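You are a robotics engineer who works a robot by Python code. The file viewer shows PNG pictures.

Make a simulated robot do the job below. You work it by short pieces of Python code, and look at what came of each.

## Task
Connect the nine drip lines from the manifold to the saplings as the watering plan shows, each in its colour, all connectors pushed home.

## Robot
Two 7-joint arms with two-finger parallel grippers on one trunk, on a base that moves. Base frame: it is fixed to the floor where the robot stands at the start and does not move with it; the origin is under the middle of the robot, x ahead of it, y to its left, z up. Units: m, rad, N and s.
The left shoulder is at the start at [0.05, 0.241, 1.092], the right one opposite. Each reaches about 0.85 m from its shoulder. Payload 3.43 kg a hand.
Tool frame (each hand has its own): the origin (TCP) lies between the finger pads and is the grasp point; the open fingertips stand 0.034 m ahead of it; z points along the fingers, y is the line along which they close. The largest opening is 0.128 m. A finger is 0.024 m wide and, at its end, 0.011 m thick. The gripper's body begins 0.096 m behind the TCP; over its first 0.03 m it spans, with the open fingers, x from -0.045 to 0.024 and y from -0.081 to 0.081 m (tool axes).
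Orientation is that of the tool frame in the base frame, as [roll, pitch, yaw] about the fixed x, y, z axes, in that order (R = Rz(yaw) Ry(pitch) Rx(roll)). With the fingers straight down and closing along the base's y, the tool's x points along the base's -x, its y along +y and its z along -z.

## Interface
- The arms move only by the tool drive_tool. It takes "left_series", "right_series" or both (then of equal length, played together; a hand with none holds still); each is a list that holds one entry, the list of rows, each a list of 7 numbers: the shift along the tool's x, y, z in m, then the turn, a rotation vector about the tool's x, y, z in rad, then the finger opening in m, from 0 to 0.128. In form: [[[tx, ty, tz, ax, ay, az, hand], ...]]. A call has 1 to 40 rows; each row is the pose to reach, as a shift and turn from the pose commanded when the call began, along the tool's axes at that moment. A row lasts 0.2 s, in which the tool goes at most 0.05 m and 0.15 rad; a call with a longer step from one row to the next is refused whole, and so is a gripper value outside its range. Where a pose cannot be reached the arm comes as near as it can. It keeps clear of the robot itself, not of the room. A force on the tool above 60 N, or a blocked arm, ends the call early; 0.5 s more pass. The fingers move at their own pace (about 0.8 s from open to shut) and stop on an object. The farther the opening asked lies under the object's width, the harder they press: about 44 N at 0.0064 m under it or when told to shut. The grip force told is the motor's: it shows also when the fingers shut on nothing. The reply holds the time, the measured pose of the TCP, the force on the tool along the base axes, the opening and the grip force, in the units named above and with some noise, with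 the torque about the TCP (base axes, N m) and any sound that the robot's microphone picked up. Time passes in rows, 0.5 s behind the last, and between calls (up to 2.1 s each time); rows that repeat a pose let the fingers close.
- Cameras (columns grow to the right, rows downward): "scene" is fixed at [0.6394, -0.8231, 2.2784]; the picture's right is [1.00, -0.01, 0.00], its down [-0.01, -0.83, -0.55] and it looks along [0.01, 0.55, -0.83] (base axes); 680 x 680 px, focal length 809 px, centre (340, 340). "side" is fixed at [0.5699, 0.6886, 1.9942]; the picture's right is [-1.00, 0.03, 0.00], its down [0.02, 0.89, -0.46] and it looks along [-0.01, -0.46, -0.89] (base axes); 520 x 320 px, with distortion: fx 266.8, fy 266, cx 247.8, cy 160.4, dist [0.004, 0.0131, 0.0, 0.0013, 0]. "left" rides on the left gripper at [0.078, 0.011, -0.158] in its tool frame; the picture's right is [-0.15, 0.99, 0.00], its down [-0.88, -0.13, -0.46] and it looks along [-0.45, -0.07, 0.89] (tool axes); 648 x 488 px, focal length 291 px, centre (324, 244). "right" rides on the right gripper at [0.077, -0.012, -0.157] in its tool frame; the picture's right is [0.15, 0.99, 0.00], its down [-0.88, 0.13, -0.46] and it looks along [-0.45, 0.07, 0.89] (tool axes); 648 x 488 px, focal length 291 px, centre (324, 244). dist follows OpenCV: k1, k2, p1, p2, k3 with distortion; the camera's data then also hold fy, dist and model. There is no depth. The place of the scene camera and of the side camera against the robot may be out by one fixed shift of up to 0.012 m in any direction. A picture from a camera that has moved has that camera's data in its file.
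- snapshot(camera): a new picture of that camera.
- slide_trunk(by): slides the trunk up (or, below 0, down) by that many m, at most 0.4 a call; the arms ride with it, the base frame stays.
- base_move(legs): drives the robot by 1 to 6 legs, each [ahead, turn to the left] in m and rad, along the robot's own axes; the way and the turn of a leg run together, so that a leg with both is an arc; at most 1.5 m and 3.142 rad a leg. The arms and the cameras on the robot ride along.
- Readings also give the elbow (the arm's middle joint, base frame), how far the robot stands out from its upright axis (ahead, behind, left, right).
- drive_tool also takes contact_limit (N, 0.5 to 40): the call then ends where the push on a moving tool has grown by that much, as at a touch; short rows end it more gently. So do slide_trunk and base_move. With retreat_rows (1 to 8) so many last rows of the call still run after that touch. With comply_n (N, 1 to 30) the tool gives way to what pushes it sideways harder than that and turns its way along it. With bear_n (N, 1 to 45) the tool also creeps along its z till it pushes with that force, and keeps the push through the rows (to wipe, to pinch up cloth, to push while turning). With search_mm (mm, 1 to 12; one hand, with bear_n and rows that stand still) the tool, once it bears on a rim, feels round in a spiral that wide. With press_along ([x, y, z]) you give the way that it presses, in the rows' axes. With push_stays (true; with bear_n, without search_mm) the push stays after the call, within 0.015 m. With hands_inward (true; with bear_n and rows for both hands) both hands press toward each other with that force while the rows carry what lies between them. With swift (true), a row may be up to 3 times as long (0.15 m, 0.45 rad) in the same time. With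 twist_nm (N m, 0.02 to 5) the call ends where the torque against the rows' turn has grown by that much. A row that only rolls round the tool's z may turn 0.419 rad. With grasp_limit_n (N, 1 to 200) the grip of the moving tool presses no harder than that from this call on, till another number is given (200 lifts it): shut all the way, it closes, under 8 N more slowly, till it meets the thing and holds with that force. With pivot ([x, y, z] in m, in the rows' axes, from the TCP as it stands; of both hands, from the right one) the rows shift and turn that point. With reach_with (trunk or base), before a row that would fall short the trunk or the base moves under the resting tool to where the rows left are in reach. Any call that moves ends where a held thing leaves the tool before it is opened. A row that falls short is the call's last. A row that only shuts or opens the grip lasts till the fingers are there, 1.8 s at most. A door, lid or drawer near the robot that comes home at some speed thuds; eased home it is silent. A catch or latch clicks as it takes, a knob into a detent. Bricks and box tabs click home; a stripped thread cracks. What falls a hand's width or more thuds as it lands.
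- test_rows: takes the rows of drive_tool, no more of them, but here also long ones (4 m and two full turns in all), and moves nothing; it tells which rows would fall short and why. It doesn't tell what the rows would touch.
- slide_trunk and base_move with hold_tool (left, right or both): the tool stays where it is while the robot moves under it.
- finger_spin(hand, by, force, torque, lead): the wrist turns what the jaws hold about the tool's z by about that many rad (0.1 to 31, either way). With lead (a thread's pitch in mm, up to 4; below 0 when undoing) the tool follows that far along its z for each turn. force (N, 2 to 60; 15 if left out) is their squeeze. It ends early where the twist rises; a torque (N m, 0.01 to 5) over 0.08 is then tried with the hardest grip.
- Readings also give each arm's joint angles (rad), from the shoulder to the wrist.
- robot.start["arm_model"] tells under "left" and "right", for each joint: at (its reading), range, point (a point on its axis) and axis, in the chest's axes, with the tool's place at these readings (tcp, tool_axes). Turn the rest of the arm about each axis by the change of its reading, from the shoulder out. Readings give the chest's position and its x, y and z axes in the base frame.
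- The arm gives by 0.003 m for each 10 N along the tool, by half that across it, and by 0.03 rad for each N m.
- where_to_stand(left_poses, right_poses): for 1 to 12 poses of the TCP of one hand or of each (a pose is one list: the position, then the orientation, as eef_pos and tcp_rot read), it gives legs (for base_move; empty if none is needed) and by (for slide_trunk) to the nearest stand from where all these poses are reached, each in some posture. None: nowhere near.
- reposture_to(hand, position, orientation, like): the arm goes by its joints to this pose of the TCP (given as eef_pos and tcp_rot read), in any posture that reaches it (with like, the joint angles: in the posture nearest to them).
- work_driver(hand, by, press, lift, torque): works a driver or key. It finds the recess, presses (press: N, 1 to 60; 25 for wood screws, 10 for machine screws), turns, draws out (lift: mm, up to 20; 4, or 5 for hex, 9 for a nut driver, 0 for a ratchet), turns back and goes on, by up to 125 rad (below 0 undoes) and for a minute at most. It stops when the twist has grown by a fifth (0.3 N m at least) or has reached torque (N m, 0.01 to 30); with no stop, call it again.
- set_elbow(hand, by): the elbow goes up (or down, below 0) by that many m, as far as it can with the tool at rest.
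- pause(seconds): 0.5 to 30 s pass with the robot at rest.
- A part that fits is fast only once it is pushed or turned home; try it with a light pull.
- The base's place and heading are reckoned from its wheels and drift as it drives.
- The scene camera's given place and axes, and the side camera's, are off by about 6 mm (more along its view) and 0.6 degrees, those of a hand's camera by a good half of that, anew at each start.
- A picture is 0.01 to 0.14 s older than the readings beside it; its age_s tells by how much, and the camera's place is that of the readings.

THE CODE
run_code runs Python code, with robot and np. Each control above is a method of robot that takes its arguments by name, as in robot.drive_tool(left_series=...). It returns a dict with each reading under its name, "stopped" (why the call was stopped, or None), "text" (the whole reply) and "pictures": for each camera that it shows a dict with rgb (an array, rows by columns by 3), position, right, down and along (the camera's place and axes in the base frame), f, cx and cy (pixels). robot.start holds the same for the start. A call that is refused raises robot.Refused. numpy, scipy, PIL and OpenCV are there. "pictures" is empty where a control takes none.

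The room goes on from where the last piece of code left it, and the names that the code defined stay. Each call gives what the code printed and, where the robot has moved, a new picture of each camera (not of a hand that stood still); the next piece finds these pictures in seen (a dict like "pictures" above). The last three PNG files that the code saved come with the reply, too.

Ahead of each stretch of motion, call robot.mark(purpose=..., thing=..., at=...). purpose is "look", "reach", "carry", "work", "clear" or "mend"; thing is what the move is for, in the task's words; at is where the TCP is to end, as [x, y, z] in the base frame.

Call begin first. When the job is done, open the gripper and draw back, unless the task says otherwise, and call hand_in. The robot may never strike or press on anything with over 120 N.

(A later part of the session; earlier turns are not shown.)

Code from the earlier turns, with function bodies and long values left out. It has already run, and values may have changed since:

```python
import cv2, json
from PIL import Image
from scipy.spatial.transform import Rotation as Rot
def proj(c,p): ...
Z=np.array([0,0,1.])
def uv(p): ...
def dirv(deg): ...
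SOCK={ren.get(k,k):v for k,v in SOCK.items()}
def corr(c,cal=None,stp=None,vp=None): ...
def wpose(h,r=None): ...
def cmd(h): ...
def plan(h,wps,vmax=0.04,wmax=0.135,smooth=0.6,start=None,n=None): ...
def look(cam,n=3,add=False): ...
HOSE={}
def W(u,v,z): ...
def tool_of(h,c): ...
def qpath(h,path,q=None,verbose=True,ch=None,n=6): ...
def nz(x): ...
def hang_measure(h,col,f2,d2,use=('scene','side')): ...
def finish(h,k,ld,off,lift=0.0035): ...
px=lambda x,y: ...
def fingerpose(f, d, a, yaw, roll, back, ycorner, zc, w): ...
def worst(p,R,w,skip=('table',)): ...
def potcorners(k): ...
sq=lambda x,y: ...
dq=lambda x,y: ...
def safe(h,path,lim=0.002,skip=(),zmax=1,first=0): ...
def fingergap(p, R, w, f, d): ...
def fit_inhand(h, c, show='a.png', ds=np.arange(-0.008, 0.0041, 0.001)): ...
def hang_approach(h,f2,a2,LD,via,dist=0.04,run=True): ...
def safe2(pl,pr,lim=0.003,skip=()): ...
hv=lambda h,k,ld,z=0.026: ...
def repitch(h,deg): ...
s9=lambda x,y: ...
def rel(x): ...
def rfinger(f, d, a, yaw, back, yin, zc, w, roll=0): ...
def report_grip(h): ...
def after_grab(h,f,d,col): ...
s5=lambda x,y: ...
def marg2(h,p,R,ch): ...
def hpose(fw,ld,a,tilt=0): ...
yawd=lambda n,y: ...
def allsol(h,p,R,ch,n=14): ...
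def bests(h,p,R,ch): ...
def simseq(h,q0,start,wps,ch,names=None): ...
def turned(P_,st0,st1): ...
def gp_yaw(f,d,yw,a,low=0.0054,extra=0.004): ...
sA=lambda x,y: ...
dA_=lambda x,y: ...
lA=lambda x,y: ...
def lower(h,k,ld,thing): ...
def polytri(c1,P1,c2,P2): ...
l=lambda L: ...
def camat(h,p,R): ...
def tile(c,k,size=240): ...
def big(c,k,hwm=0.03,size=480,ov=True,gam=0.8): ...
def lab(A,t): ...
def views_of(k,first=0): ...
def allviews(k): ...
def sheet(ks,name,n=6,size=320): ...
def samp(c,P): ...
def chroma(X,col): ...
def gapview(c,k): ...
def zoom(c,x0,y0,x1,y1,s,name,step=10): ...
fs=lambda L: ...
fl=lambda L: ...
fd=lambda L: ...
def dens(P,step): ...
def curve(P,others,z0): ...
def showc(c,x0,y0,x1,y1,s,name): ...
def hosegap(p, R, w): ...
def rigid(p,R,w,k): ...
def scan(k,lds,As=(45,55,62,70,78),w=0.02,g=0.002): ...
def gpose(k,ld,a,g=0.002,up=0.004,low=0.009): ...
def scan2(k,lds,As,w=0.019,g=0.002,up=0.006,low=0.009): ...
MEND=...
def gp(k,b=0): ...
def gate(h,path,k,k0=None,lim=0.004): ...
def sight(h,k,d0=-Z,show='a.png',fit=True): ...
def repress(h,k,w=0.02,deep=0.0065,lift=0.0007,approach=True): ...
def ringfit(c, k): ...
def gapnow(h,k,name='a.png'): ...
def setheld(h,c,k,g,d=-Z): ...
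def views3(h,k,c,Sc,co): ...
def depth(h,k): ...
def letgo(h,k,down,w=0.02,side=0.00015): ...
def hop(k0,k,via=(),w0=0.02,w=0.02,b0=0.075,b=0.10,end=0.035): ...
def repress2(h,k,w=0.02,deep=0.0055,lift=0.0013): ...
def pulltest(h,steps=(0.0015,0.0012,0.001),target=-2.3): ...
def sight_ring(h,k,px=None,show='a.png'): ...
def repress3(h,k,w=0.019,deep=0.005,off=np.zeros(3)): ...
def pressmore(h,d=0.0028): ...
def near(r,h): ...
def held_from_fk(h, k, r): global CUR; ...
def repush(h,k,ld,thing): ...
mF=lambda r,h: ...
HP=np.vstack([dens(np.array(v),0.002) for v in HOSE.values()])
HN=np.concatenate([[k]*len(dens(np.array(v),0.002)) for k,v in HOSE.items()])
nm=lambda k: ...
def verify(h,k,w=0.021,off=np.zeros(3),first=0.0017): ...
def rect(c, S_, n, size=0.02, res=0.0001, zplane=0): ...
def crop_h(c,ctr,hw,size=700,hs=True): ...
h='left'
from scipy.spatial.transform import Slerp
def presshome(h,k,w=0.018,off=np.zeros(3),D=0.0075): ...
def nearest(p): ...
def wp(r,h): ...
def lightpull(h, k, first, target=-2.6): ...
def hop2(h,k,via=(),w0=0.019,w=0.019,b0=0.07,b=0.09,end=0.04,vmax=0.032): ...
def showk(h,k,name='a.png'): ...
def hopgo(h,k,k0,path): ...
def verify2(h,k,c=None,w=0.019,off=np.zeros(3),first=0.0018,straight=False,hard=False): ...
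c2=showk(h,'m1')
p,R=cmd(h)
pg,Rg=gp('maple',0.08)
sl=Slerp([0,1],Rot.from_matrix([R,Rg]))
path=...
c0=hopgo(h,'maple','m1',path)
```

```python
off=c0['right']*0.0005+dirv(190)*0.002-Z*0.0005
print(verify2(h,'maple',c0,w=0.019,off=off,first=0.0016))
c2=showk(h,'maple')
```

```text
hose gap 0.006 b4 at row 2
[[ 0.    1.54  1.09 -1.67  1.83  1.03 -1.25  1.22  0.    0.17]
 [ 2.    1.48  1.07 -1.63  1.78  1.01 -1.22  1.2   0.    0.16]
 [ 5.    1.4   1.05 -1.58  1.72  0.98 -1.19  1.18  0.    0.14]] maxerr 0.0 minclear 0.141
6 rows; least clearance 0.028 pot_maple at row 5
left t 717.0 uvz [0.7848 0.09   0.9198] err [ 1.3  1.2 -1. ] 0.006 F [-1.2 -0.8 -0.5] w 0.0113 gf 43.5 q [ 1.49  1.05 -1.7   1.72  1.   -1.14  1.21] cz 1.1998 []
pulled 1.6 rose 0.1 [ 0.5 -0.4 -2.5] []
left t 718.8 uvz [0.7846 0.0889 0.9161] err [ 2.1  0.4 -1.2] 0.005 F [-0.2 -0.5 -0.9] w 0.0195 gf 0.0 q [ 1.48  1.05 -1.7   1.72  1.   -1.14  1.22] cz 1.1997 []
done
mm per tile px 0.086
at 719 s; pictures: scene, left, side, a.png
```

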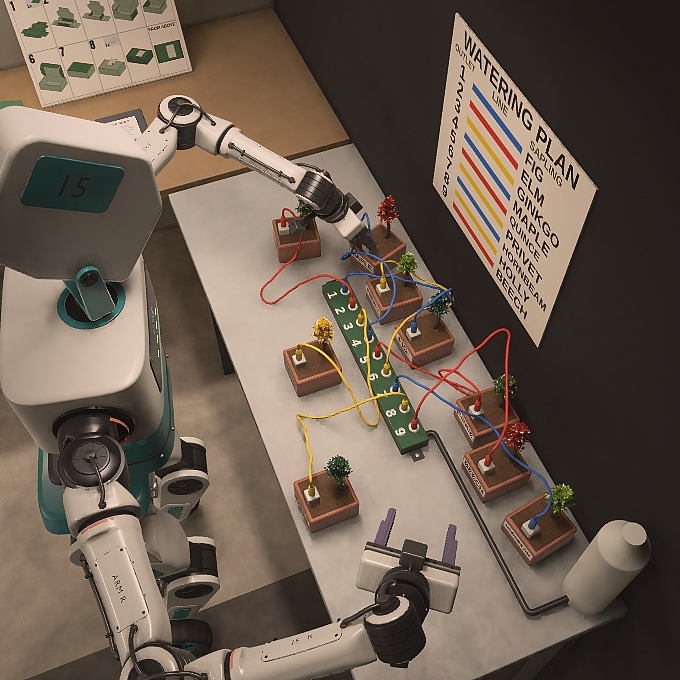

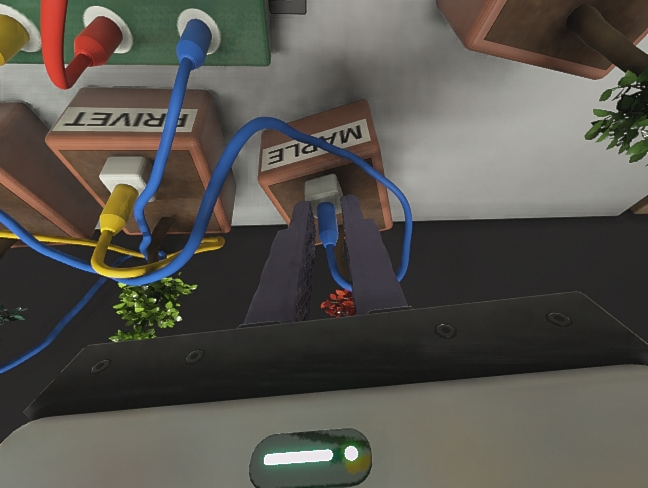

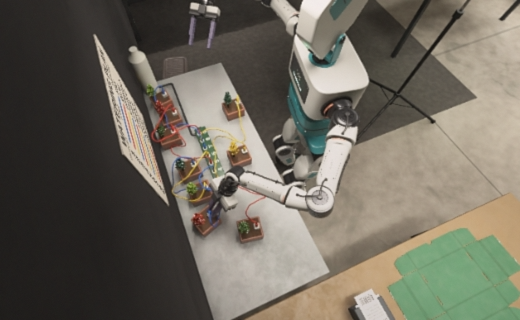

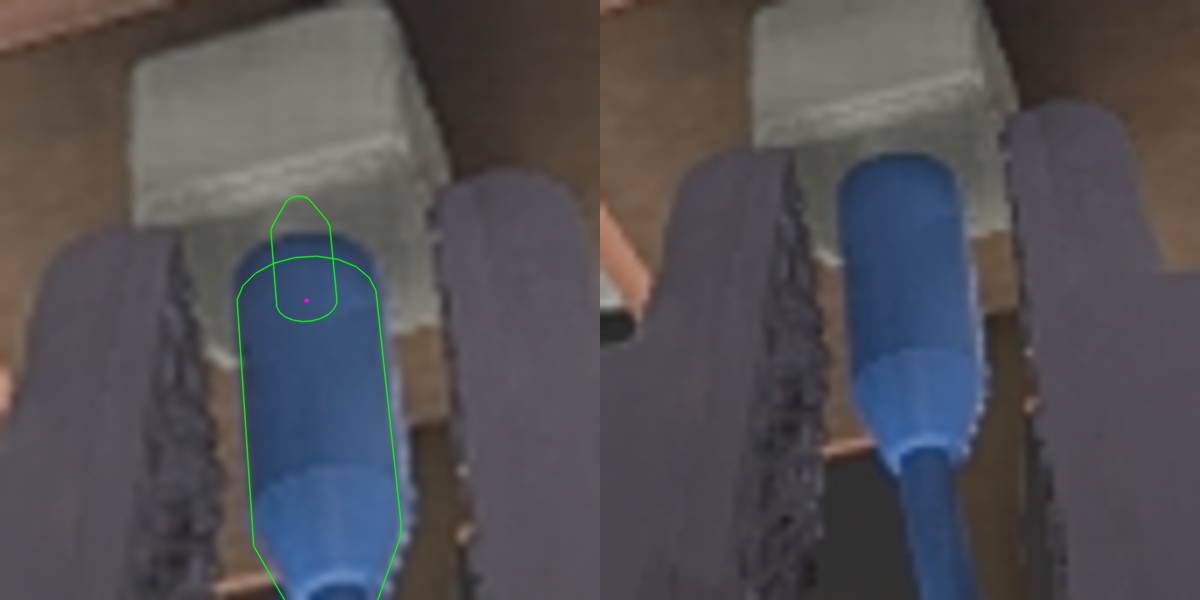

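```python
Image.fromarray(np.hstack([rect(c,SOCK['maple'],dirv(200),0.025) for c in(c0,c2)])).save('b.png')
MEND['elm']=(170,60,0.0005,0.005)
p,R=cmd(h);pg,Rg=gp('elm',0.08);sl=Slerp([0,1],Rot.from_matrix([R,Rg]))
path=hop2(h,'elm',via=[(W(0.66,0.11,1.02),sl(0.3).as_matrix(),0.019),(W(0.60,0.185,1.01),sl(0.75).as_matrix(),0.019)],b0=0.09,b=0.075,end=0.04,w=0.02,w0=0.019,vmax=0.036)
print([(int(rigid(p,R,w,'elm')[0]*1000),rigid(p,R,w,'elm')[1]) for p,R,w in path])
if min(rigid(p,R,w,'elm')[0] for p,R,w in path[2:])>0.018: c0=hopgo(h,'elm','maple',path)
```

```text
[(3, 'plug_maple'), (16, 'plug_maple'), (41, 'plug_maple'), (67, 'tree_elm'), (57, 'tree_elm'), (48, 'tree_elm'), (41, 'tree_elm'), (44, 'tree_elm'), (49, 'tree_elm'), (45, 'tree_elm'), (40, 'tree_elm')]
[(6, 'b4'), (14, 'b4'), (32, 'b4'), (49, 'b4'), (71, 'r2'), (60, 'r2'), (52, 'r2'), (49, 'r2'), (43, 'r2'), (25, 'r2'), (15, 'r2')]
hose gap 0.007 b4 at row 0
[[ 0.    1.49  1.07 -1.67  1.77  1.   -1.19  1.21  0.    0.15]
 [ 5.    1.58  1.51 -1.5   2.28  1.18 -1.35  1.04  0.    0.19]
 [10.    1.4   1.91 -1.59  2.24  1.29 -0.91  0.44  0.    0.21]] maxerr 0.0 minclear 0.153
11 rows; least clearance 0.039 pot_maple at row 0
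left t 721.5 uvz [0.6008 0.2211 0.9525] err [-2.5  0.4 -3.7] 0.01 F [0.4 0.1 0.3] w 0.0195 gf 0.1 q [ 1.6   1.92 -1.74  2.24  1.28 -0.98  0.42] cz 1.1969 []
mm per tile px 0.101
at 722 s; pictures: scene, left, side, b.png, a.png
```

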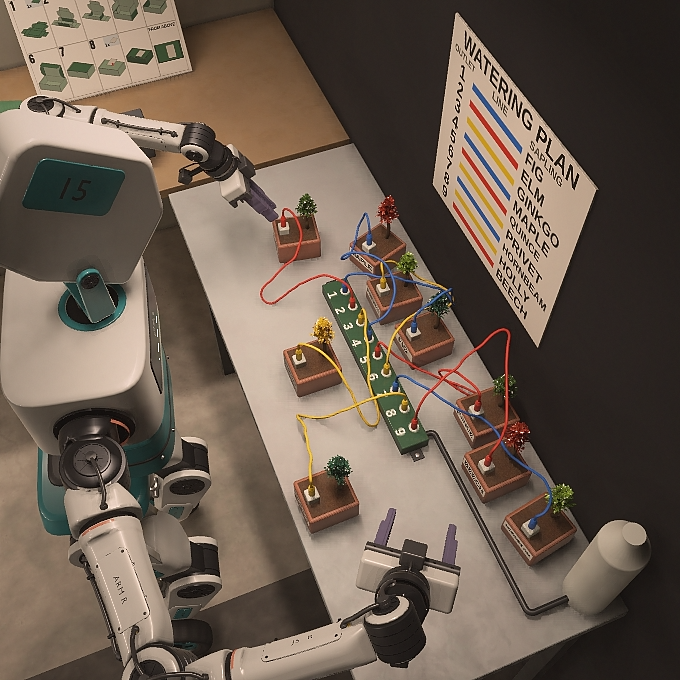

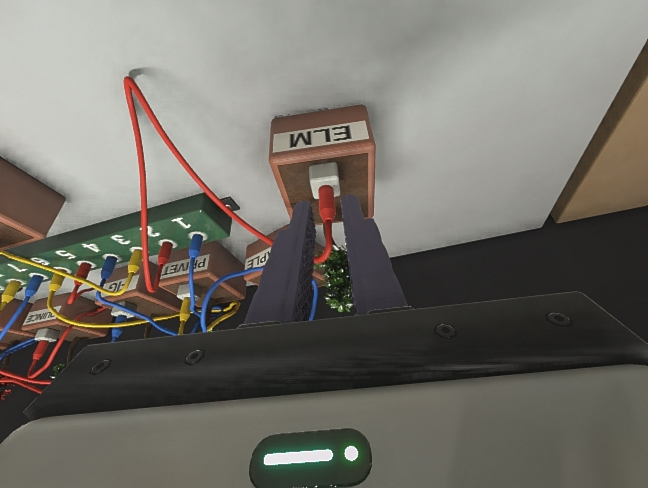

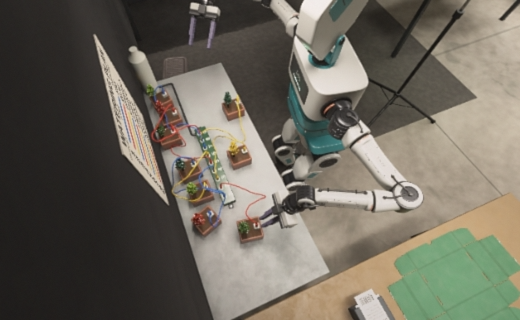

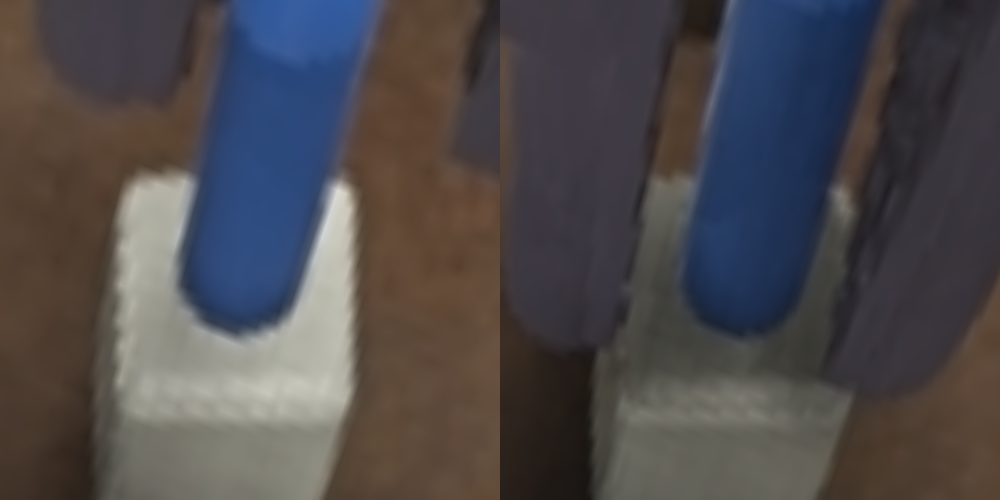

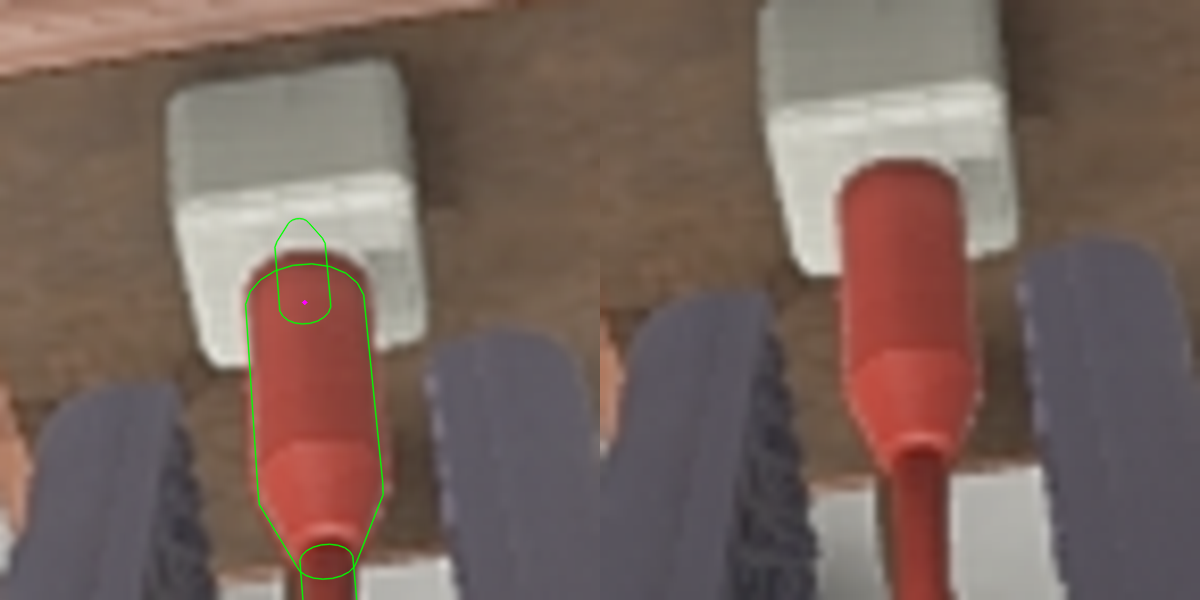

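```python
off=c0['right']*0.0003+dirv(170)*0.0013-Z*0.0005
print(verify2(h,'elm',c0,w=0.02,off=off,first=0.0016,hard=True))
c2=showk(h,'elm')
Image.fromarray(np.hstack([rect(c,SOCK['elm'],dirv(172),0.025) for c in(c0,c2)])).save('b.png')
```

```text
hose gap 0.006 r2 at row 2
[[ 0.    1.56  1.91 -1.72  2.22  1.27 -0.95  0.43  0.    0.21]
 [ 2.    1.47  1.86 -1.72  2.19  1.22 -0.88  0.47  0.    0.19]
 [ 4.    1.4   1.82 -1.69  2.17  1.19 -0.84  0.5   0.    0.17]] maxerr 0.0 minclear 0.173
5 rows; least clearance 0.025 tree_elm at row 4
left t 724.2 uvz [0.6222 0.216  0.9236] err [ 0.4 -1.8  2.5] 0.01 F [0.4 1.1 1. ] w 0.0107 gf 43.8 q [ 1.55  1.83 -1.8   2.17  1.2  -0.88  0.46] cz 1.1969 []
pulled 1.6 rose 0.1 [ 1.6  1.2 -2.7] []
left t 726.0 uvz [0.6208 0.2165 0.9219] err [ 1.  -1.7  8.8] 0.025 F [-4.4  2.7 15.4] w 0.0104 gf 44.6 q [ 1.54  1.84 -1.81  2.18  1.16 -0.85  0.49] cz 1.196 []
press [-4.5  2.5 15.4] sank 1.7
left t 727.0 uvz [0.6198 0.2163 0.918 ] err [ 0.8 -2.2  0.4] 0.004 F [-0.8 -0.1  0.5] w 0.0203 gf 0.2 q [ 1.58  1.84 -1.84  2.17  1.18 -0.88  0.48] cz 1.1948 []
done
mm per tile px 0.087
at 727 s; pictures: scene, left, side, a.png, b.png
```

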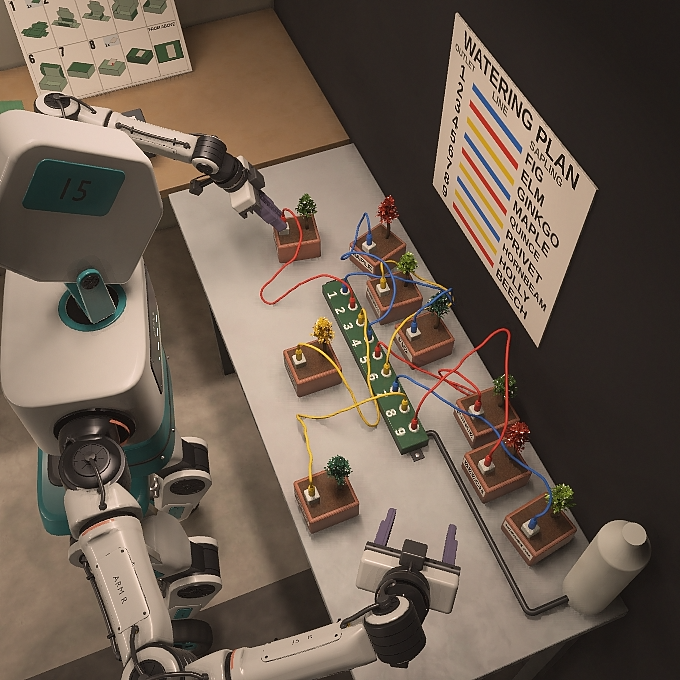

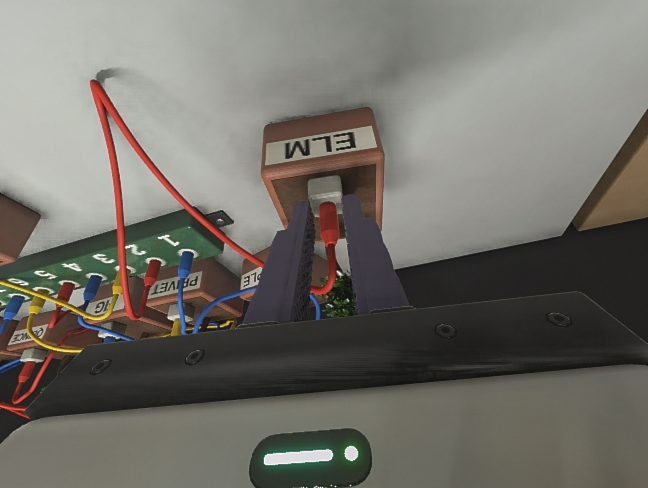

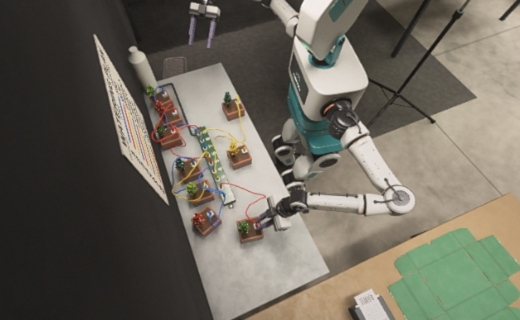

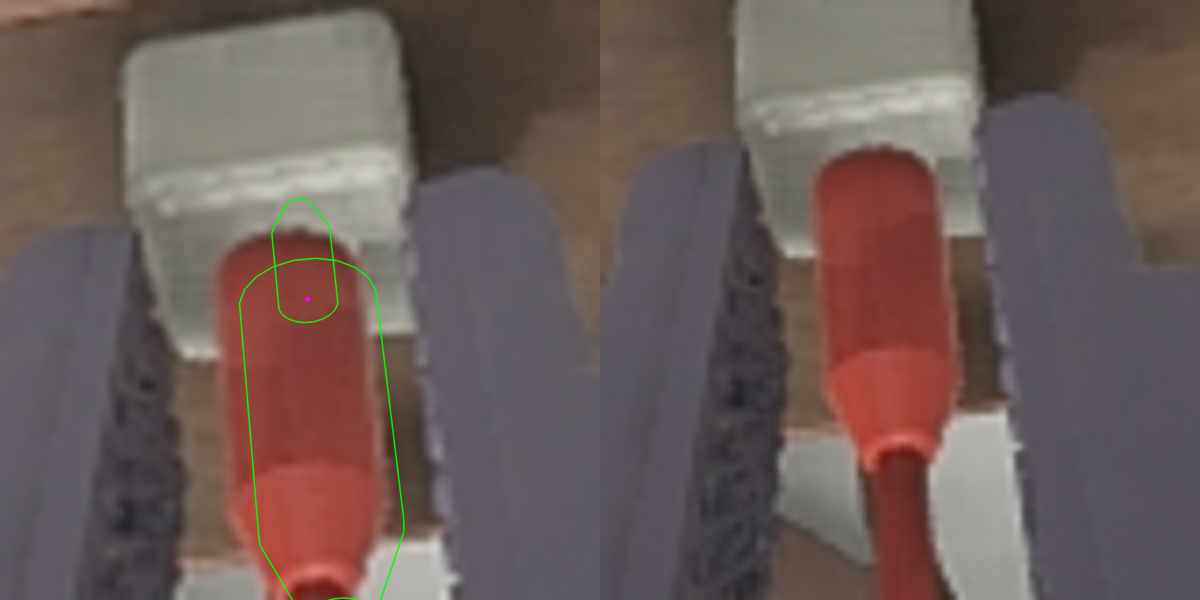

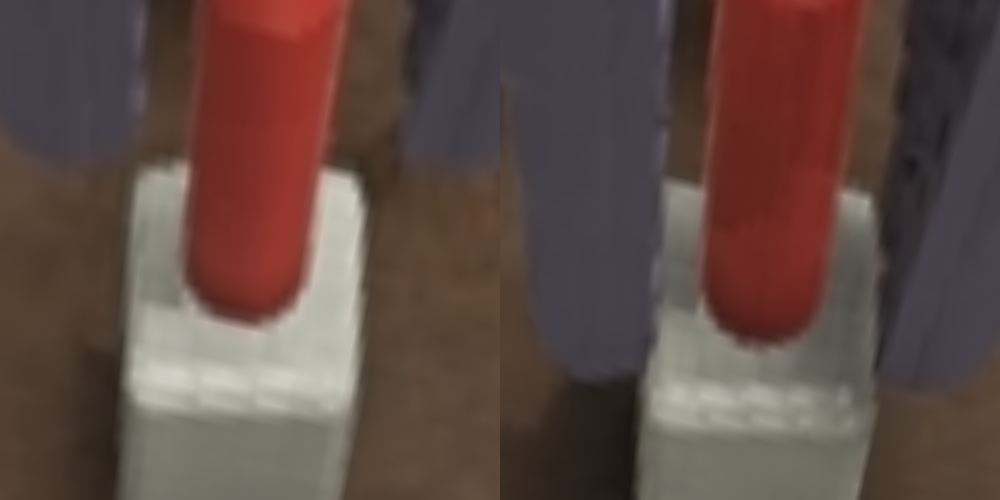

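```python
cs=corr(look('scene',6));cd=corr(look('side',6));cr=corr(look('right',6))
ctr=SOCK['beech']
Image.fromarray(np.hstack([crop_h(cs,ctr,115,size=800,hs=False),crop_h(cs,ctr,115,size=800)])).save('a.png')
Image.fromarray(np.hstack([crop_h(cd,ctr,45,hs=False),crop_h(cd,ctr,45)])).save('b.png')
o_=np.array(Image.fromarray(np.clip(cr['rgb'],0,255).astype(np.uint8)).resize((1296,976),Image.LANCZOS))
for x in proj(cr,HP[((HP-cr['position'])@cr['along'])>0.05])[::3]*2+0.5: cv2.circle(o_,(int(x[0]),int(x[1])),1,(0,255,0),-1)
Image.fromarray(o_).save('c.png')
for k in('r5','r9','b7','y8'):
    print(k,np.array([uv(p) for p in HP[np.array(HN)==k][::8]]).round(3).tolist())
```

```text
r5 [[0.713, -0.161, 0.868], [0.718, -0.163, 0.883], [0.725, -0.174, 0.89], [0.734, -0.186, 0.888], [0.744, -0.195, 0.881], [0.754, -0.207, 0.878], [0.763, -0.22, 0.876], [0.773, -0.232, 0.873], [0.782, -0.245, 0.872], [0.792, -0.256, 0.869]]
r9 [[0.716, -0.345, 0.87], [0.719, -0.344, 0.886], [0.723, -0.342, 0.901], [0.731, -0.339, 0.914], [0.739, -0.336, 0.928], [0.752, -0.334, 0.936], [0.766, -0.332, 0.943], [0.78, -0.33, 0.95]]
b7 [[0.715, -0.253, 0.865], [0.718, -0.253, 0.881], [0.724, -0.257, 0.893], [0.735, -0.266, 0.9], [0.743, -0.28, 0.902], [0.751, -0.293, 0.903], [0.759, -0.307, 0.905], [0.765, -0.322, 0.907], [0.771, -0.336, 0.909], [0.778, -0.351, 0.911], [0.784, -0.366, 0.913], [0.79, -0.38, 0.915], [0.795, -0.395, 0.914], [0.8, -0.411, 0.913], [0.804, -0.426, 0.912], [0.809, -0.441, 0.911], [0.814, -0.456, 0.91]]
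y8 [[0.715, -0.299, 0.87], [0.713, -0.302, 0.886], [0.706, -0.302, 0.898], [0.692, -0.3, 0.906], [0.677, -0.298, 0.907], [0.661, -0.295, 0.906], [0.648, -0.292, 0.899], [0.634, -0.289, 0.891], [0.62, -0.286, 0.884], [0.608, -0.282, 0.875], [0.598, -0.276, 0.863], [0.588, -0.271, 0.852], [0.578, -0.266, 0.841], [0.568, -0.261, 0.83], [0.557, -0.253, 0.822], [0.546, -0.245, 0.814], [0.532, -0.239, 0.815], [0.517, -0.234, 0.818], [0.509, -0.238, 0.826], [0.508, -0.249, 0.838], [0.508, -0.259, 0.85], [0.507, -0.27, 0.862], [0.506, -0.281, 0.873], [0.505, -0.292, 0.885], [0.503, -0.304, 0.895], [0.5, -0.317, 0.903], [0.497, -0.331, 0.911], [0.494, -0.345, 0.918], [0.491, -0.358, 0.926]]
at 727 s; pictures: a.png, b.png, c.png
```

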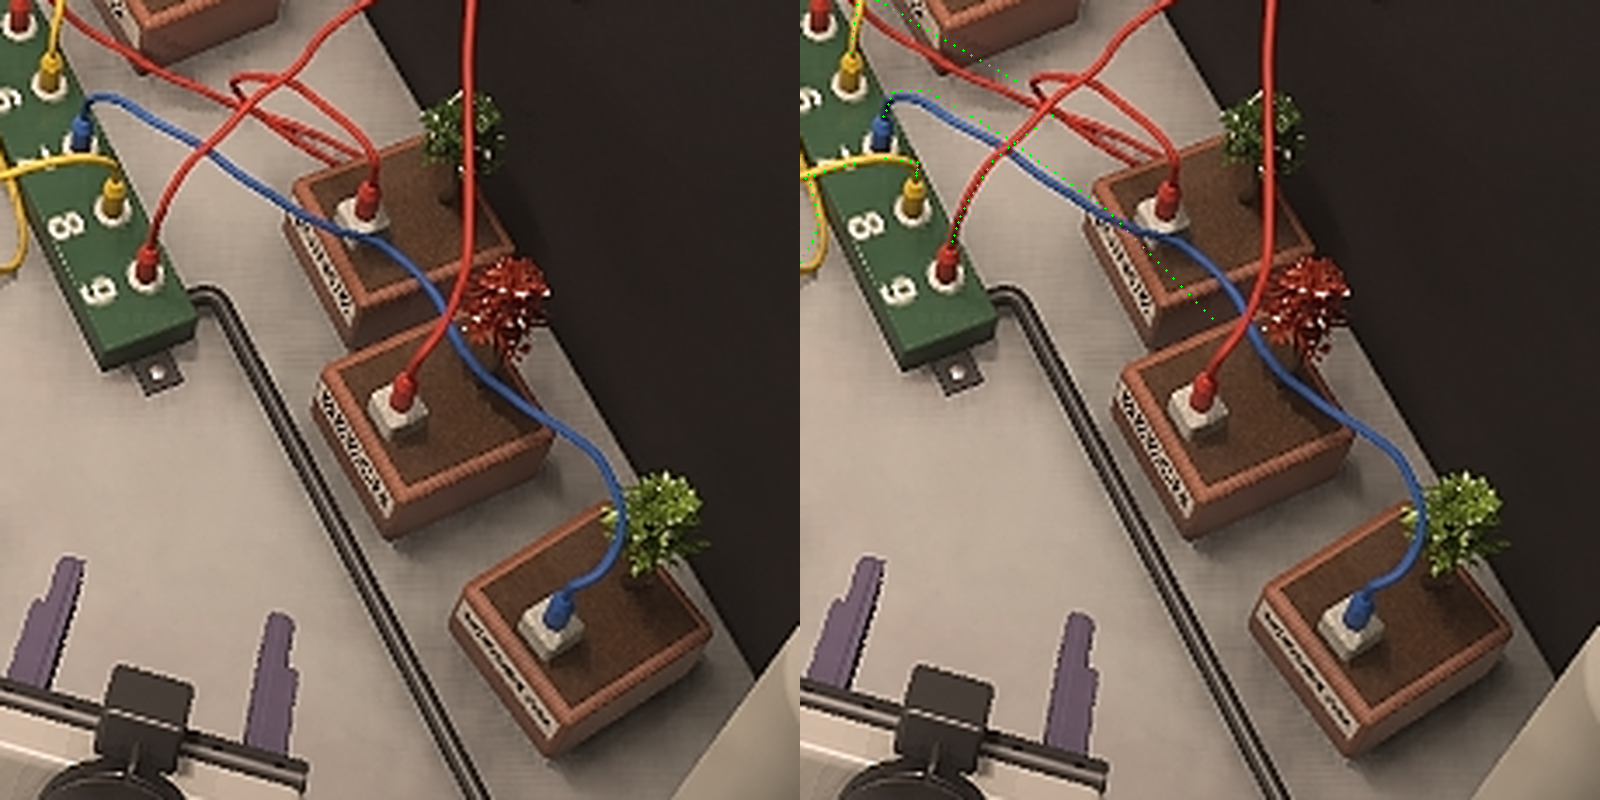

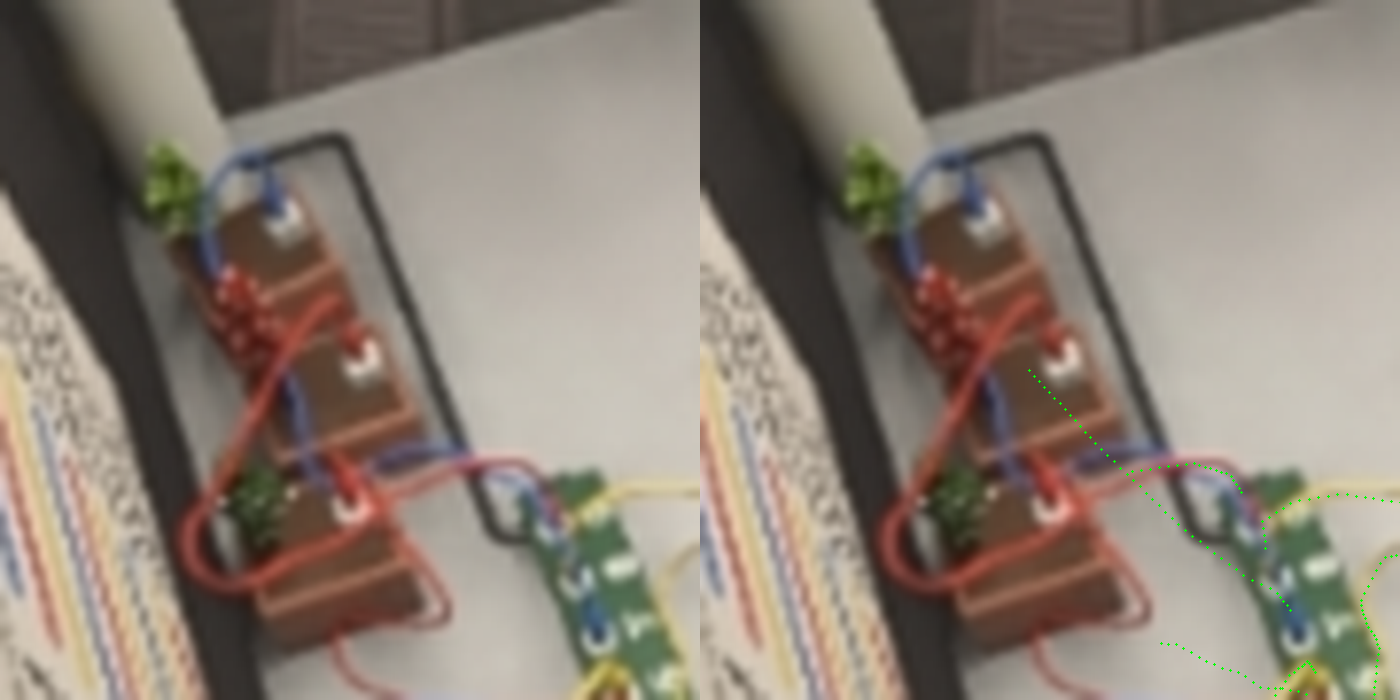

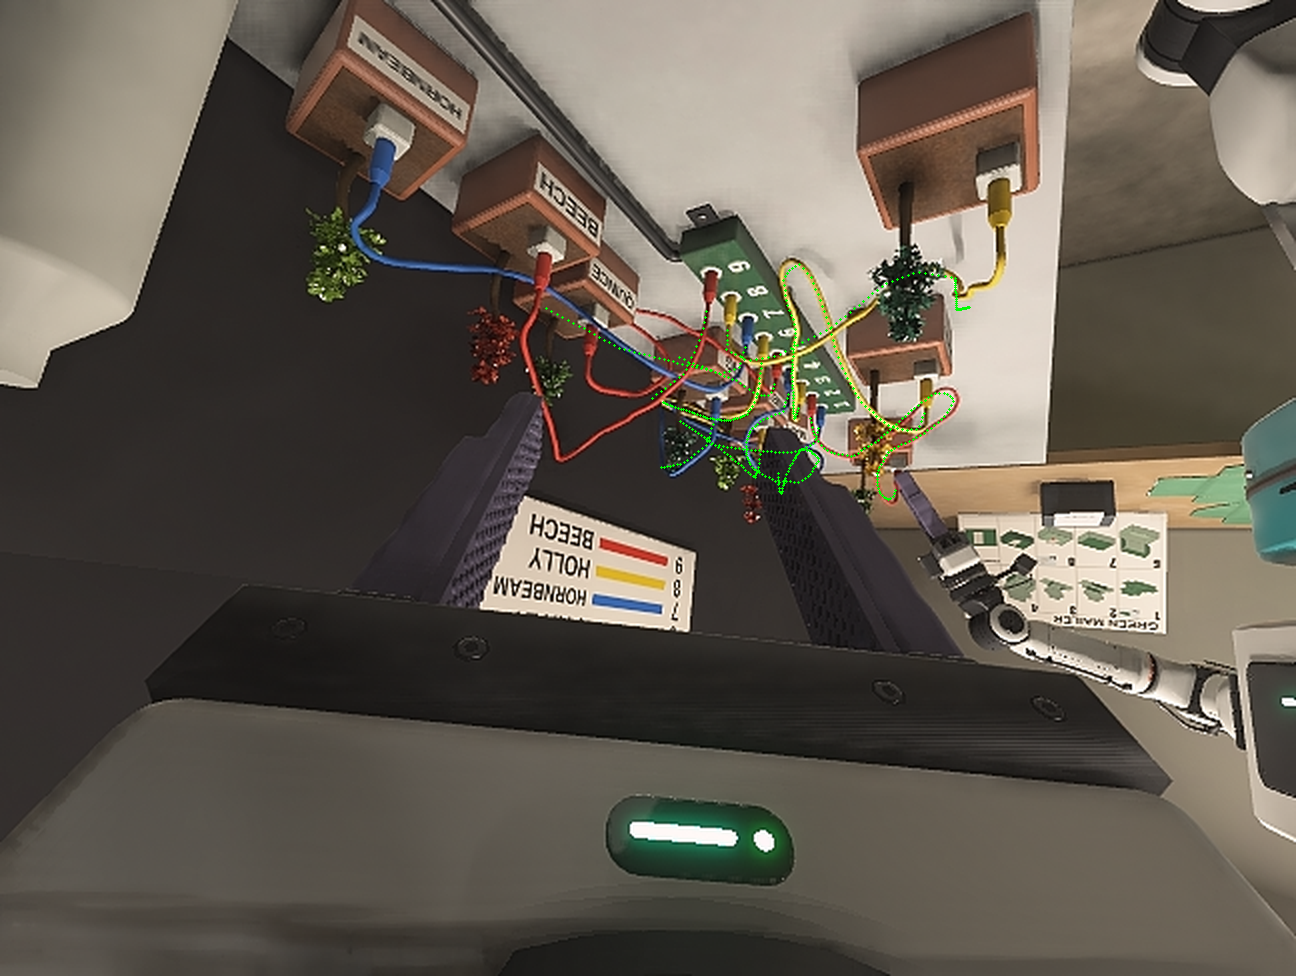

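```python
Sc=cs
cx,cy=np.round(proj(cs,SOCK['beech'])).astype(int);s=800/230
fs_=lambda L:(np.array(L,float)+.5)/s-.5+[cx-115,cy-115]
fr_=lambda L:(np.array(L,float)-0.5)/2
b7=curve(fs_([(82,115),(88,100),(100,96),(130,108),(170,130),(210,152),(250,180),(290,205),(330,226),(375,237),(410,260),(440,300),(458,345),(485,380),(520,405),(560,428),(595,455),(618,490),(623,525),(612,560),(590,578),(568,590),(562,600)]),
  [(cr,fr_([(748,335),(747,365),(738,385),(720,391),(700,386),(660,366),(620,338),(590,314),(560,294),(530,280),(500,272),(450,266),(400,264),(370,256),(356,238),(360,218),(374,200),(380,175)]))],0.865)
P9=np.vstack([fs_([(148,250),(155,220),(175,185),(210,148),(250,108),(290,70),(320,32),(370,0)]),[(497,329),(504,328),(508,335)],fs_([(470,0),(468,100),(470,200),(465,280),(448,325),(425,355),(408,378)])])
r9=curve(P9,[(cr,fr_([(710,300),(706,335),(695,365),(670,392),(630,415),(595,438),(565,459),(555,452),(545,415),(535,375),(525,340),(528,320),(540,295)]))],0.865)
r5b=curve(fs_([(368,190),(376,165),(362,135),(330,105),(290,82),(255,75),(235,80),(235,95),(260,115),(300,135),(335,165)]),[(cr,fr_([(591,350),(590,375),(600,390),(630,395),(655,385),(672,365),(665,345),(635,322)]))],0.912)
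y8b=curve(np.array([(311,484),(311,460),(305,435),(300,415)],float),[(cr,fr_([(1000,215),(1000,260),(993,283),(975,293),(960,290),(955,275),(940,270)]))],0.912)
for n,c_ in(('b7',b7),('r9',r9),('r5b',r5b),('y8b',y8b)): print(n,np.array([uv(p) for p in c_[::2]]).round(3).tolist())
print(type(HOSE['b7']),np.shape(HOSE['b7']),HP.shape,type(HN))
```

```text
b7 [[0.714, -0.253, 0.868], [0.712, -0.273, 0.92], [0.719, -0.29, 0.932], [0.727, -0.304, 0.934], [0.736, -0.316, 0.934], [0.746, -0.327, 0.93], [0.756, -0.338, 0.926], [0.764, -0.35, 0.922], [0.774, -0.36, 0.916], [0.785, -0.369, 0.908], [0.796, -0.378, 0.9], [0.81, -0.384, 0.888], [0.828, -0.387, 0.874], [0.84, -0.395, 0.866], [0.85, -0.406, 0.86], [0.851, -0.423, 0.862], [0.85, -0.44, 0.866], [0.845, -0.459, 0.874], [0.842, -0.478, 0.882], [0.842, -0.495, 0.888], [0.845, -0.51, 0.894], [0.85, -0.524, 0.9], [0.856, -0.537, 0.904], [0.86, -0.552, 0.912], [0.862, -0.567, 0.92], [0.859, -0.584, 0.928], [0.854, -0.6, 0.936], [0.847, -0.613, 0.936], [0.841, -0.62, 0.924], [0.823, -0.628, 0.934], [0.808, -0.63, 0.934]]
r9 [[0.713, -0.347, 0.866], [0.714, -0.348, 0.898], [0.72, -0.347, 0.92], [0.73, -0.343, 0.932], [0.742, -0.34, 0.94], [0.755, -0.336, 0.948], [0.769, -0.33, 0.95], [0.785, -0.323, 0.95], [0.799, -0.318, 0.954], [0.814, -0.31, 0.954], [0.829, -0.301, 0.954], [0.844, -0.298, 0.958], [0.858, -0.297, 0.964], [0.872, -0.293, 0.968], [0.888, -0.286, 0.97], [0.902, -0.281, 0.974], [0.915, -0.28, 0.98], [0.918, -0.296, 0.994], [0.913, -0.313, 0.994], [0.901, -0.33, 0.998], [0.895, -0.343, 0.992], [0.889, -0.355, 0.986], [0.884, -0.367, 0.978], [0.879, -0.379, 0.972], [0.875, -0.39, 0.962], [0.871, -0.401, 0.952], [0.867, -0.413, 0.944], [0.861, -0.425, 0.938], [0.855, -0.437, 0.932], [0.849, -0.448, 0.924], [0.841, -0.458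, 0.916], [0.825, -0.474, 0.926], [0.807, -0.486, 0.936], [0.795, -0.492, 0.932]]
r5b [[0.828, -0.379, 0.912], [0.835, -0.371, 0.922], [0.83, -0.362, 0.938], [0.825, -0.348, 0.942], [0.82, -0.333, 0.94], [0.814, -0.317, 0.934], [0.808, -0.3, 0.922], [0.801, -0.284, 0.904], [0.79, -0.291, 0.902], [0.786, -0.32, 0.93], [0.789, -0.339, 0.944], [0.794, -0.357, 0.954], [0.798, -0.373, 0.958]]
y8b [[0.471, -0.422, 0.918], [0.473, -0.418, 0.942], [0.479, -0.402, 0.938], [0.485, -0.384, 0.93], [0.49, -0.362, 0.916], [0.494, -0.339, 0.9], [0.499, -0.315, 0.884], [0.506, -0.282, 0.852], [0.512, -0.253, 0.828], [0.517, -0.224, 0.808]]
<class 'list'> (6, 3) (1718, 3) <class 'numpy.ndarray'>
at 727 s; pictures: none, as the robot has not moved
```

```python
from scipy.ndimage import uniform_filter1d
sm=lambda P:uniform_filter1d(np.array(P),3,axis=0,mode='nearest')
b7m=np.array([W(*x) for x in[(0.715,-0.253,0.865),(0.717,-0.258,0.89),(0.728,-0.285,0.912),(0.75,-0.325,0.921),(0.774,-0.36,0.914),(0.796,-0.378,0.9),(0.815,-0.39,0.887),(0.84,-0.405,0.875),(0.848,-0.44,0.87),(0.842,-0.478,0.882),(0.845,-0.51,0.894),(0.86,-0.552,0.912),(0.859,-0.584,0.928),(0.847,-0.613,0.936),(0.823,-0.628,0.934),(0.813,-0.627,0.915)]])
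HOSE['b7']=list(b7m);HOSE['r9']=list(sm(r9));HOSE['r5b']=list(sm(r5b[:16]));HOSE['y8b']=list(sm(y8b[:10]))
HP=np.vstack([dens(np.array(v),0.002) for v in HOSE.values()]);HN=np.array(sum([[k]*len(dens(np.array(v),0.002)) for k,v in HOSE.items()],[]))
for k,L in(('quince',[165,180,195,205,215,230,245]),('beech',[150,165,180,195,210,225,240]),('hornbeam',[150,165,180,195,210,225]),('holly',[180,200,220,240,260,280])):
    scan2(k,L,[55,62,70,78],g=0.0003,up=0.005,w=0.019)
h='right'
print(uv(wpose(h)[0]),CUR['right_joint angles'])
def reachk(h,k,ld,a):
    p0,R0=cmd(h);pg,Rg=gpose(k,ld,a,0.0003,0.005);sl=Slerp([0,1],Rot.from_matrix([R0,Rg]))
    o=qpath(h,[(p0+(pg-p0)*s,sl(s).as_matrix(),0.02) for s in np.linspace(0,1,12)],verbose=False)
    print(k,ld,a,o[-1].round(2),o[:,7].max().round(3),o[:,8].min().round(3))
for k,L in(('quince',[190,205,220]),('beech',[180,200,220]),('hornbeam',[165,185,205]),('holly',[220,240,260,280])):
    for ld in L: reachk(h,k,ld,64)
print(robot.start['arm_model']['right']['range'])
```

```text
quince 165  | 55:  -2 b7  25 tree_quin | 62:  -3 r5b  26 tree_quin | 70:  -6 r5b  27 tree_quin | 78: -11 r5b  26 tree_quin
quince 180  | 55:  -0 b7  27 tree_quin | 62:  -1 b7  27 tree_quin | 70:  -1 b7  28 tree_quin | 78:  -6 r5b  27 tree_quin
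quince 195  | 55:   2 b7  23 tree_quin | 62:   1 b7  24 tree_quin | 70:   0 b7  24 tree_quin | 78:  -0 r5b  24 tree_quin
quince 205  | 55:   3 b7  20 tree_quin | 62:   3 b7  21 tree_quin | 70:   2 b7  22 tree_quin | 78:   1 b7  20 tree_quin
quince 215  | 55:   5 b7  16 tree_beec | 62:   4 b7  18 tree_beec | 70:   3 b7  15 tree_beec | 78:   3 b7  15 tree_beec
quince 230  | 55:   3 b7  -4 tree_beec | 62:   4 b7  -5 tree_beec | 70:   4 b7   1 tree_beec | 78:   5 r5b  12 tree_beec
quince 245  | 55:   0 b7 -20 tree_beec | 62:   0 b7  -9 tree_beec | 70:   0 b7   7 tree_beec | 78:   1 b7  11 tree_quin
beech 150  | 55:   7 r9  29 pot_beech | 62:   4 r9  29 pot_beech | 70:   1 r9  29 pot_beech | 78:  -1 r9  27 tree_beec
beech 165  | 55:   5 r9  29 pot_beech | 62:   3 r9  29 pot_beech | 70:  -0 r9  29 pot_beech | 78:  -0 r9  28 pot_beech
beech 180  | 55:   4 r9  29 pot_beech | 62:   2 r9  29 pot_beech | 70:   1 r9  29 pot_beech | 78:   1 r9  28 pot_beech
beech 195  | 55:   5 r9  29 pot_beech | 62:   3 r9  29 pot_beech | 70:   3 r9  29 pot_beech | 78:   3 r9  28 pot_beech
beech 210  | 55:   6 r9  29 pot_beech | 62:   5 r9  29 pot_beech | 70:   4 r9  29 pot_beech | 78:   4 r9  25 tree_beec
beech 225  | 55:   7 r9  29 tree_beec | 62:   6 r9  28 tree_beec | 70:   5 r9  24 tree_beec | 78:   4 r9  20 tree_beec
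beech 240  | 55:   6 r9  25 tree_beec | 62:   6 r9  22 tree_beec | 70:   6 r9  19 tree_beec | 78:   3 r9  15 tree_beec
hornbeam 150  | 55:   7 b7  26 tree_horn | 62:   7 b7  27 tree_horn | 70:   7 b7  26 tree_horn | 78:   6 b7  23 tree_horn
hornbeam 165  | 55:   7 b7  29 pot_hornb | 62:   7 b7  29 pot_hornb | 70:   7 b7  29 pot_hornb | 78:   7 b7  28 tree_horn
hornbeam 180  | 55:   7 b7  29 pot_hornb | 62:   7 b7  29 pot_hornb | 70:   7 b7  29 pot_hornb | 78:   7 b7  28 pot_hornb
hornbeam 195  | 55:   7 b7  29 pot_hornb | 62:   7 b7  29 pot_hornb | 70:   6 b7  29 pot_hornb | 78:   6 b7  23 bottle
hornbeam 210  | 55:   7 b7  27 tree_horn | 62:   7 b7  25 bottle | 70:   6 b7  17 bottle | 78:   4 b7  14 bottle
hornbeam 225  | 55:   7 b7   9 bottle | 62:   6 b7   7 bottle | 70:   5 b7   7 bottle | 78:   3 b7   7 bottle
holly 180  | 55:   8 y8b  26 tree_holl | 62:   7 y8b  26 tree_holl | 70:   6 y8b  27 tree_holl | 78:   2 y8b  25 tree_holl
holly 200  | 55:   8 y8b  22 tree_holl | 62:   7 y8b  23 tree_holl | 70:   6 y8b  23 tree_holl | 78:   4 y8b  22 tree_holl
holly 220  | 55:   8 y8b  17 tree_holl | 62:   7 y8b  18 tree_holl | 70:   6 y8b  17 tree_holl | 78:   5 y8b  16 tree_holl
holly 240  | 55:   9 y8b  14 tree_holl | 62:   8 y8b  13 tree_holl | 70:   6 y8b  12 tree_holl | 78:   6 y8b  10 tree_holl
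holly 260  | 55:   9 y8b   9 tree_holl | 62:   8 y8b   9 tree_holl | 70:   7 y8b   7 tree_holl | 78:   6 y8b   6 tree_holl
holly 280  | 55:  10 y8b   4 tree_holl | 62:   9 y8b   4 tree_holl | 70:   7 y8b   3 tree_holl | 78:   7 y8b   2 tree_holl
[ 0.5636 -0.6433  1.1284] [1.466, 1.377, -1.171, 1.429, -0.881, 1.401, 2.122]
quince 190 64 [ 1.68 -0.04 -2.54  0.51 -0.51  0.85  2.97  0.04  0.12] 0.04 0.122
quince 205 64 [ 1.74  0.14 -2.31  0.84 -0.85  0.74  2.97  0.    0.14] 0.0 0.136
quince 220 64 [ 1.46  0.19 -1.56  0.64 -1.41  1.08  2.64  0.    0.12] 0.0 0.119
beech 180 64 [ 1.79  0.27 -2.54  0.82 -0.55  0.73  2.97  0.06  0.14] 0.058 0.139
beech 200 64 [ 1.81  0.41 -2.34  1.06 -0.92  0.69  2.97  0.    0.16] 0.0 0.157
beech 220 64 [ 1.45  0.48 -1.53  0.82 -1.38  1.11  2.52  0.    0.15] 0.0 0.152
hornbeam 165 64 [ 1.49  0.16 -2.22  0.06 -0.89  1.05  2.97  0.05  0.13] 0.045 0.128
hornbeam 185 64 [ 1.51  0.53 -1.71  0.67 -1.4   0.98  2.97  0.    0.13] 0.0 0.135
hornbeam 205 64 [ 1.46  0.29 -1.44  0.08 -1.32  1.18  2.21  0.    0.11] 0.004 0.111
holly 220 64 [ 0.11  0.61 -0.06  2.43 -2.16  1.85  2.97  0.    0.09] 0.01 0.09
holly 240 64 [ 1.2   1.33 -1.41  2.28 -1.62  1.05  2.81  0.    0.12] 0.0 0.117
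holly 260 64 [ 1.25  1.25 -1.42  2.13 -1.42  1.16  2.35  0.    0.14] 0.0 0.138
holly 280 64 [ 1.29  1.13 -1.44  1.98 -1.31  1.31  1.98  0.    0.14] 0.0 0.137
[[-1.15192, 2.96706], [-0.40143, 2.56563], [-2.56563, 2.56563], [0.03491, 2.51327], [-2.86234, 2.86234], [-2.00713, 2.00713], [-3.00197, 3.00197]]
at 727 s; pictures: none, as the robot has not moved
```

```python
for k,L in(('quince',[(212,60),(215,60),(215,64)]),('beech',[(212,58),(218,58)]),('hornbeam',[(190,58),(194,58),(198,58)]),('holly',[(236,58),(240,58),(244,58)])):
    for ld,a in L: reachk('right',k,ld,a)
MEND['hornbeam']=(193,58,0.0002,0.005);MEND['beech']=(216,58,0.0002,0.005);MEND['quince']=(214,62,0.0005,0.005);MEND['holly']=(240,58,0.0002,0.005)
h='right'
pg,Rg=gp('hornbeam',0.09)
pr=plan(h,[(pg,Rg,0.02),(*gp('hornbeam',0.04),0.02)],vmax=0.03)
p,R=cmd('left')
pl=plan('left',[(p-R[:,2]*0.07,R,0.02),(p-R[:,2]*0.13+Z*0.06,R,0.08)],vmax=0.03,n=len(pr))
print(len(pl),len(pr),uv(pl[-1][0]))
print(gate('right',pr,'hornbeam'),gate('left',pl,'elm'))
print([(int(hosegap(p,R,w)[0]*1000),str(hosegap(p,R,w)[1]),round(w,3)) for p,R,w in pl])
```

```text
quince 212 60 [ 1.45  0.3  -1.58  0.88 -1.53  0.95  2.93  0.    0.13] 0.0 0.127
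quince 215 60 [ 1.45  0.29 -1.57  0.84 -1.48  0.96  2.83  0.    0.13] 0.0 0.125
quince 215 64 [ 1.47  0.22 -1.58  0.72 -1.47  1.05  2.8   0.    0.12] 0.0 0.125
beech 212 58 [ 1.42  0.61 -1.55  1.05 -1.45  0.93  2.76  0.    0.16] 0.0 0.165
beech 218 58 [ 1.42  0.58 -1.52  0.96 -1.36  0.98  2.56  0.    0.16] 0.0 0.163
hornbeam 190 58 [ 1.43  0.64 -1.54  0.81 -1.49  0.91  2.9   0.    0.14] 0.0 0.143
hornbeam 194 58 [ 1.42  0.62 -1.52  0.75 -1.42  0.93  2.76  0.    0.14] 0.0 0.137
hornbeam 198 58 [ 1.42  0.59 -1.5   0.68 -1.37  0.96  2.61  0.    0.13] 0.0 0.131
holly 236 58 [ 1.13  1.42 -1.4   2.31 -1.61  0.89  2.8   0.    0.11] 0.0 0.113
holly 240 58 [ 1.15  1.41 -1.4   2.28 -1.55  0.91  2.68  0.    0.12] 0.0 0.117
holly 244 58 [ 1.16  1.39 -1.4   2.24 -1.49  0.94  2.58  0.    0.12] 0.0 0.122
11 11 [0.5551 0.2299 1.0902]
hose gap 0.018 b7 at row 10
[[ 0.    1.47  1.36 -1.19  1.44 -0.92  1.36  2.17  0.    0.32]
 [ 5.    1.51  1.07 -1.39  1.32 -1.35  1.1   2.71  0.    0.26]
 [10.    1.46  0.74 -1.49  0.95 -1.51  0.98  2.89  0.    0.17]] maxerr 0.0 minclear 0.165
11 rows; least clearance 0.045 tree_hornbeam at row 10
hose gap 0.007 r2 at row 0
[[ 0.    1.55  1.86 -1.79  2.19  1.2  -0.89  0.46  0.    0.18]
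 [ 5.    1.52  2.03 -1.45  2.31  1.47 -1.11  0.33  0.    0.23]
 [10.    1.54  2.06 -1.15  2.29  1.7  -1.35  0.29  0.    0.22]] maxerr 0.0 minclear 0.181
11 rows; least clearance 0.031 tree_elm at row 0
True True
[(7, 'r2', np.float64(0.02)), (9, 'r2', np.float64(0.02)), (21, 'r2', np.float64(0.02)), (38, 'r2', np.float64(0.02)), (55, 'r2', np.float64(0.028)), (73, 'r2', np.float64(0.038)), (91, 'r2', np.float64(0.049)), (110, 'r2', np.float64(0.059)), (129, 'r2', np.float64(0.069)), (144, 'r2', np.float64(0.077)), (151, 'r2', np.float64(0.08))]
at 727 s; pictures: scene, side
```

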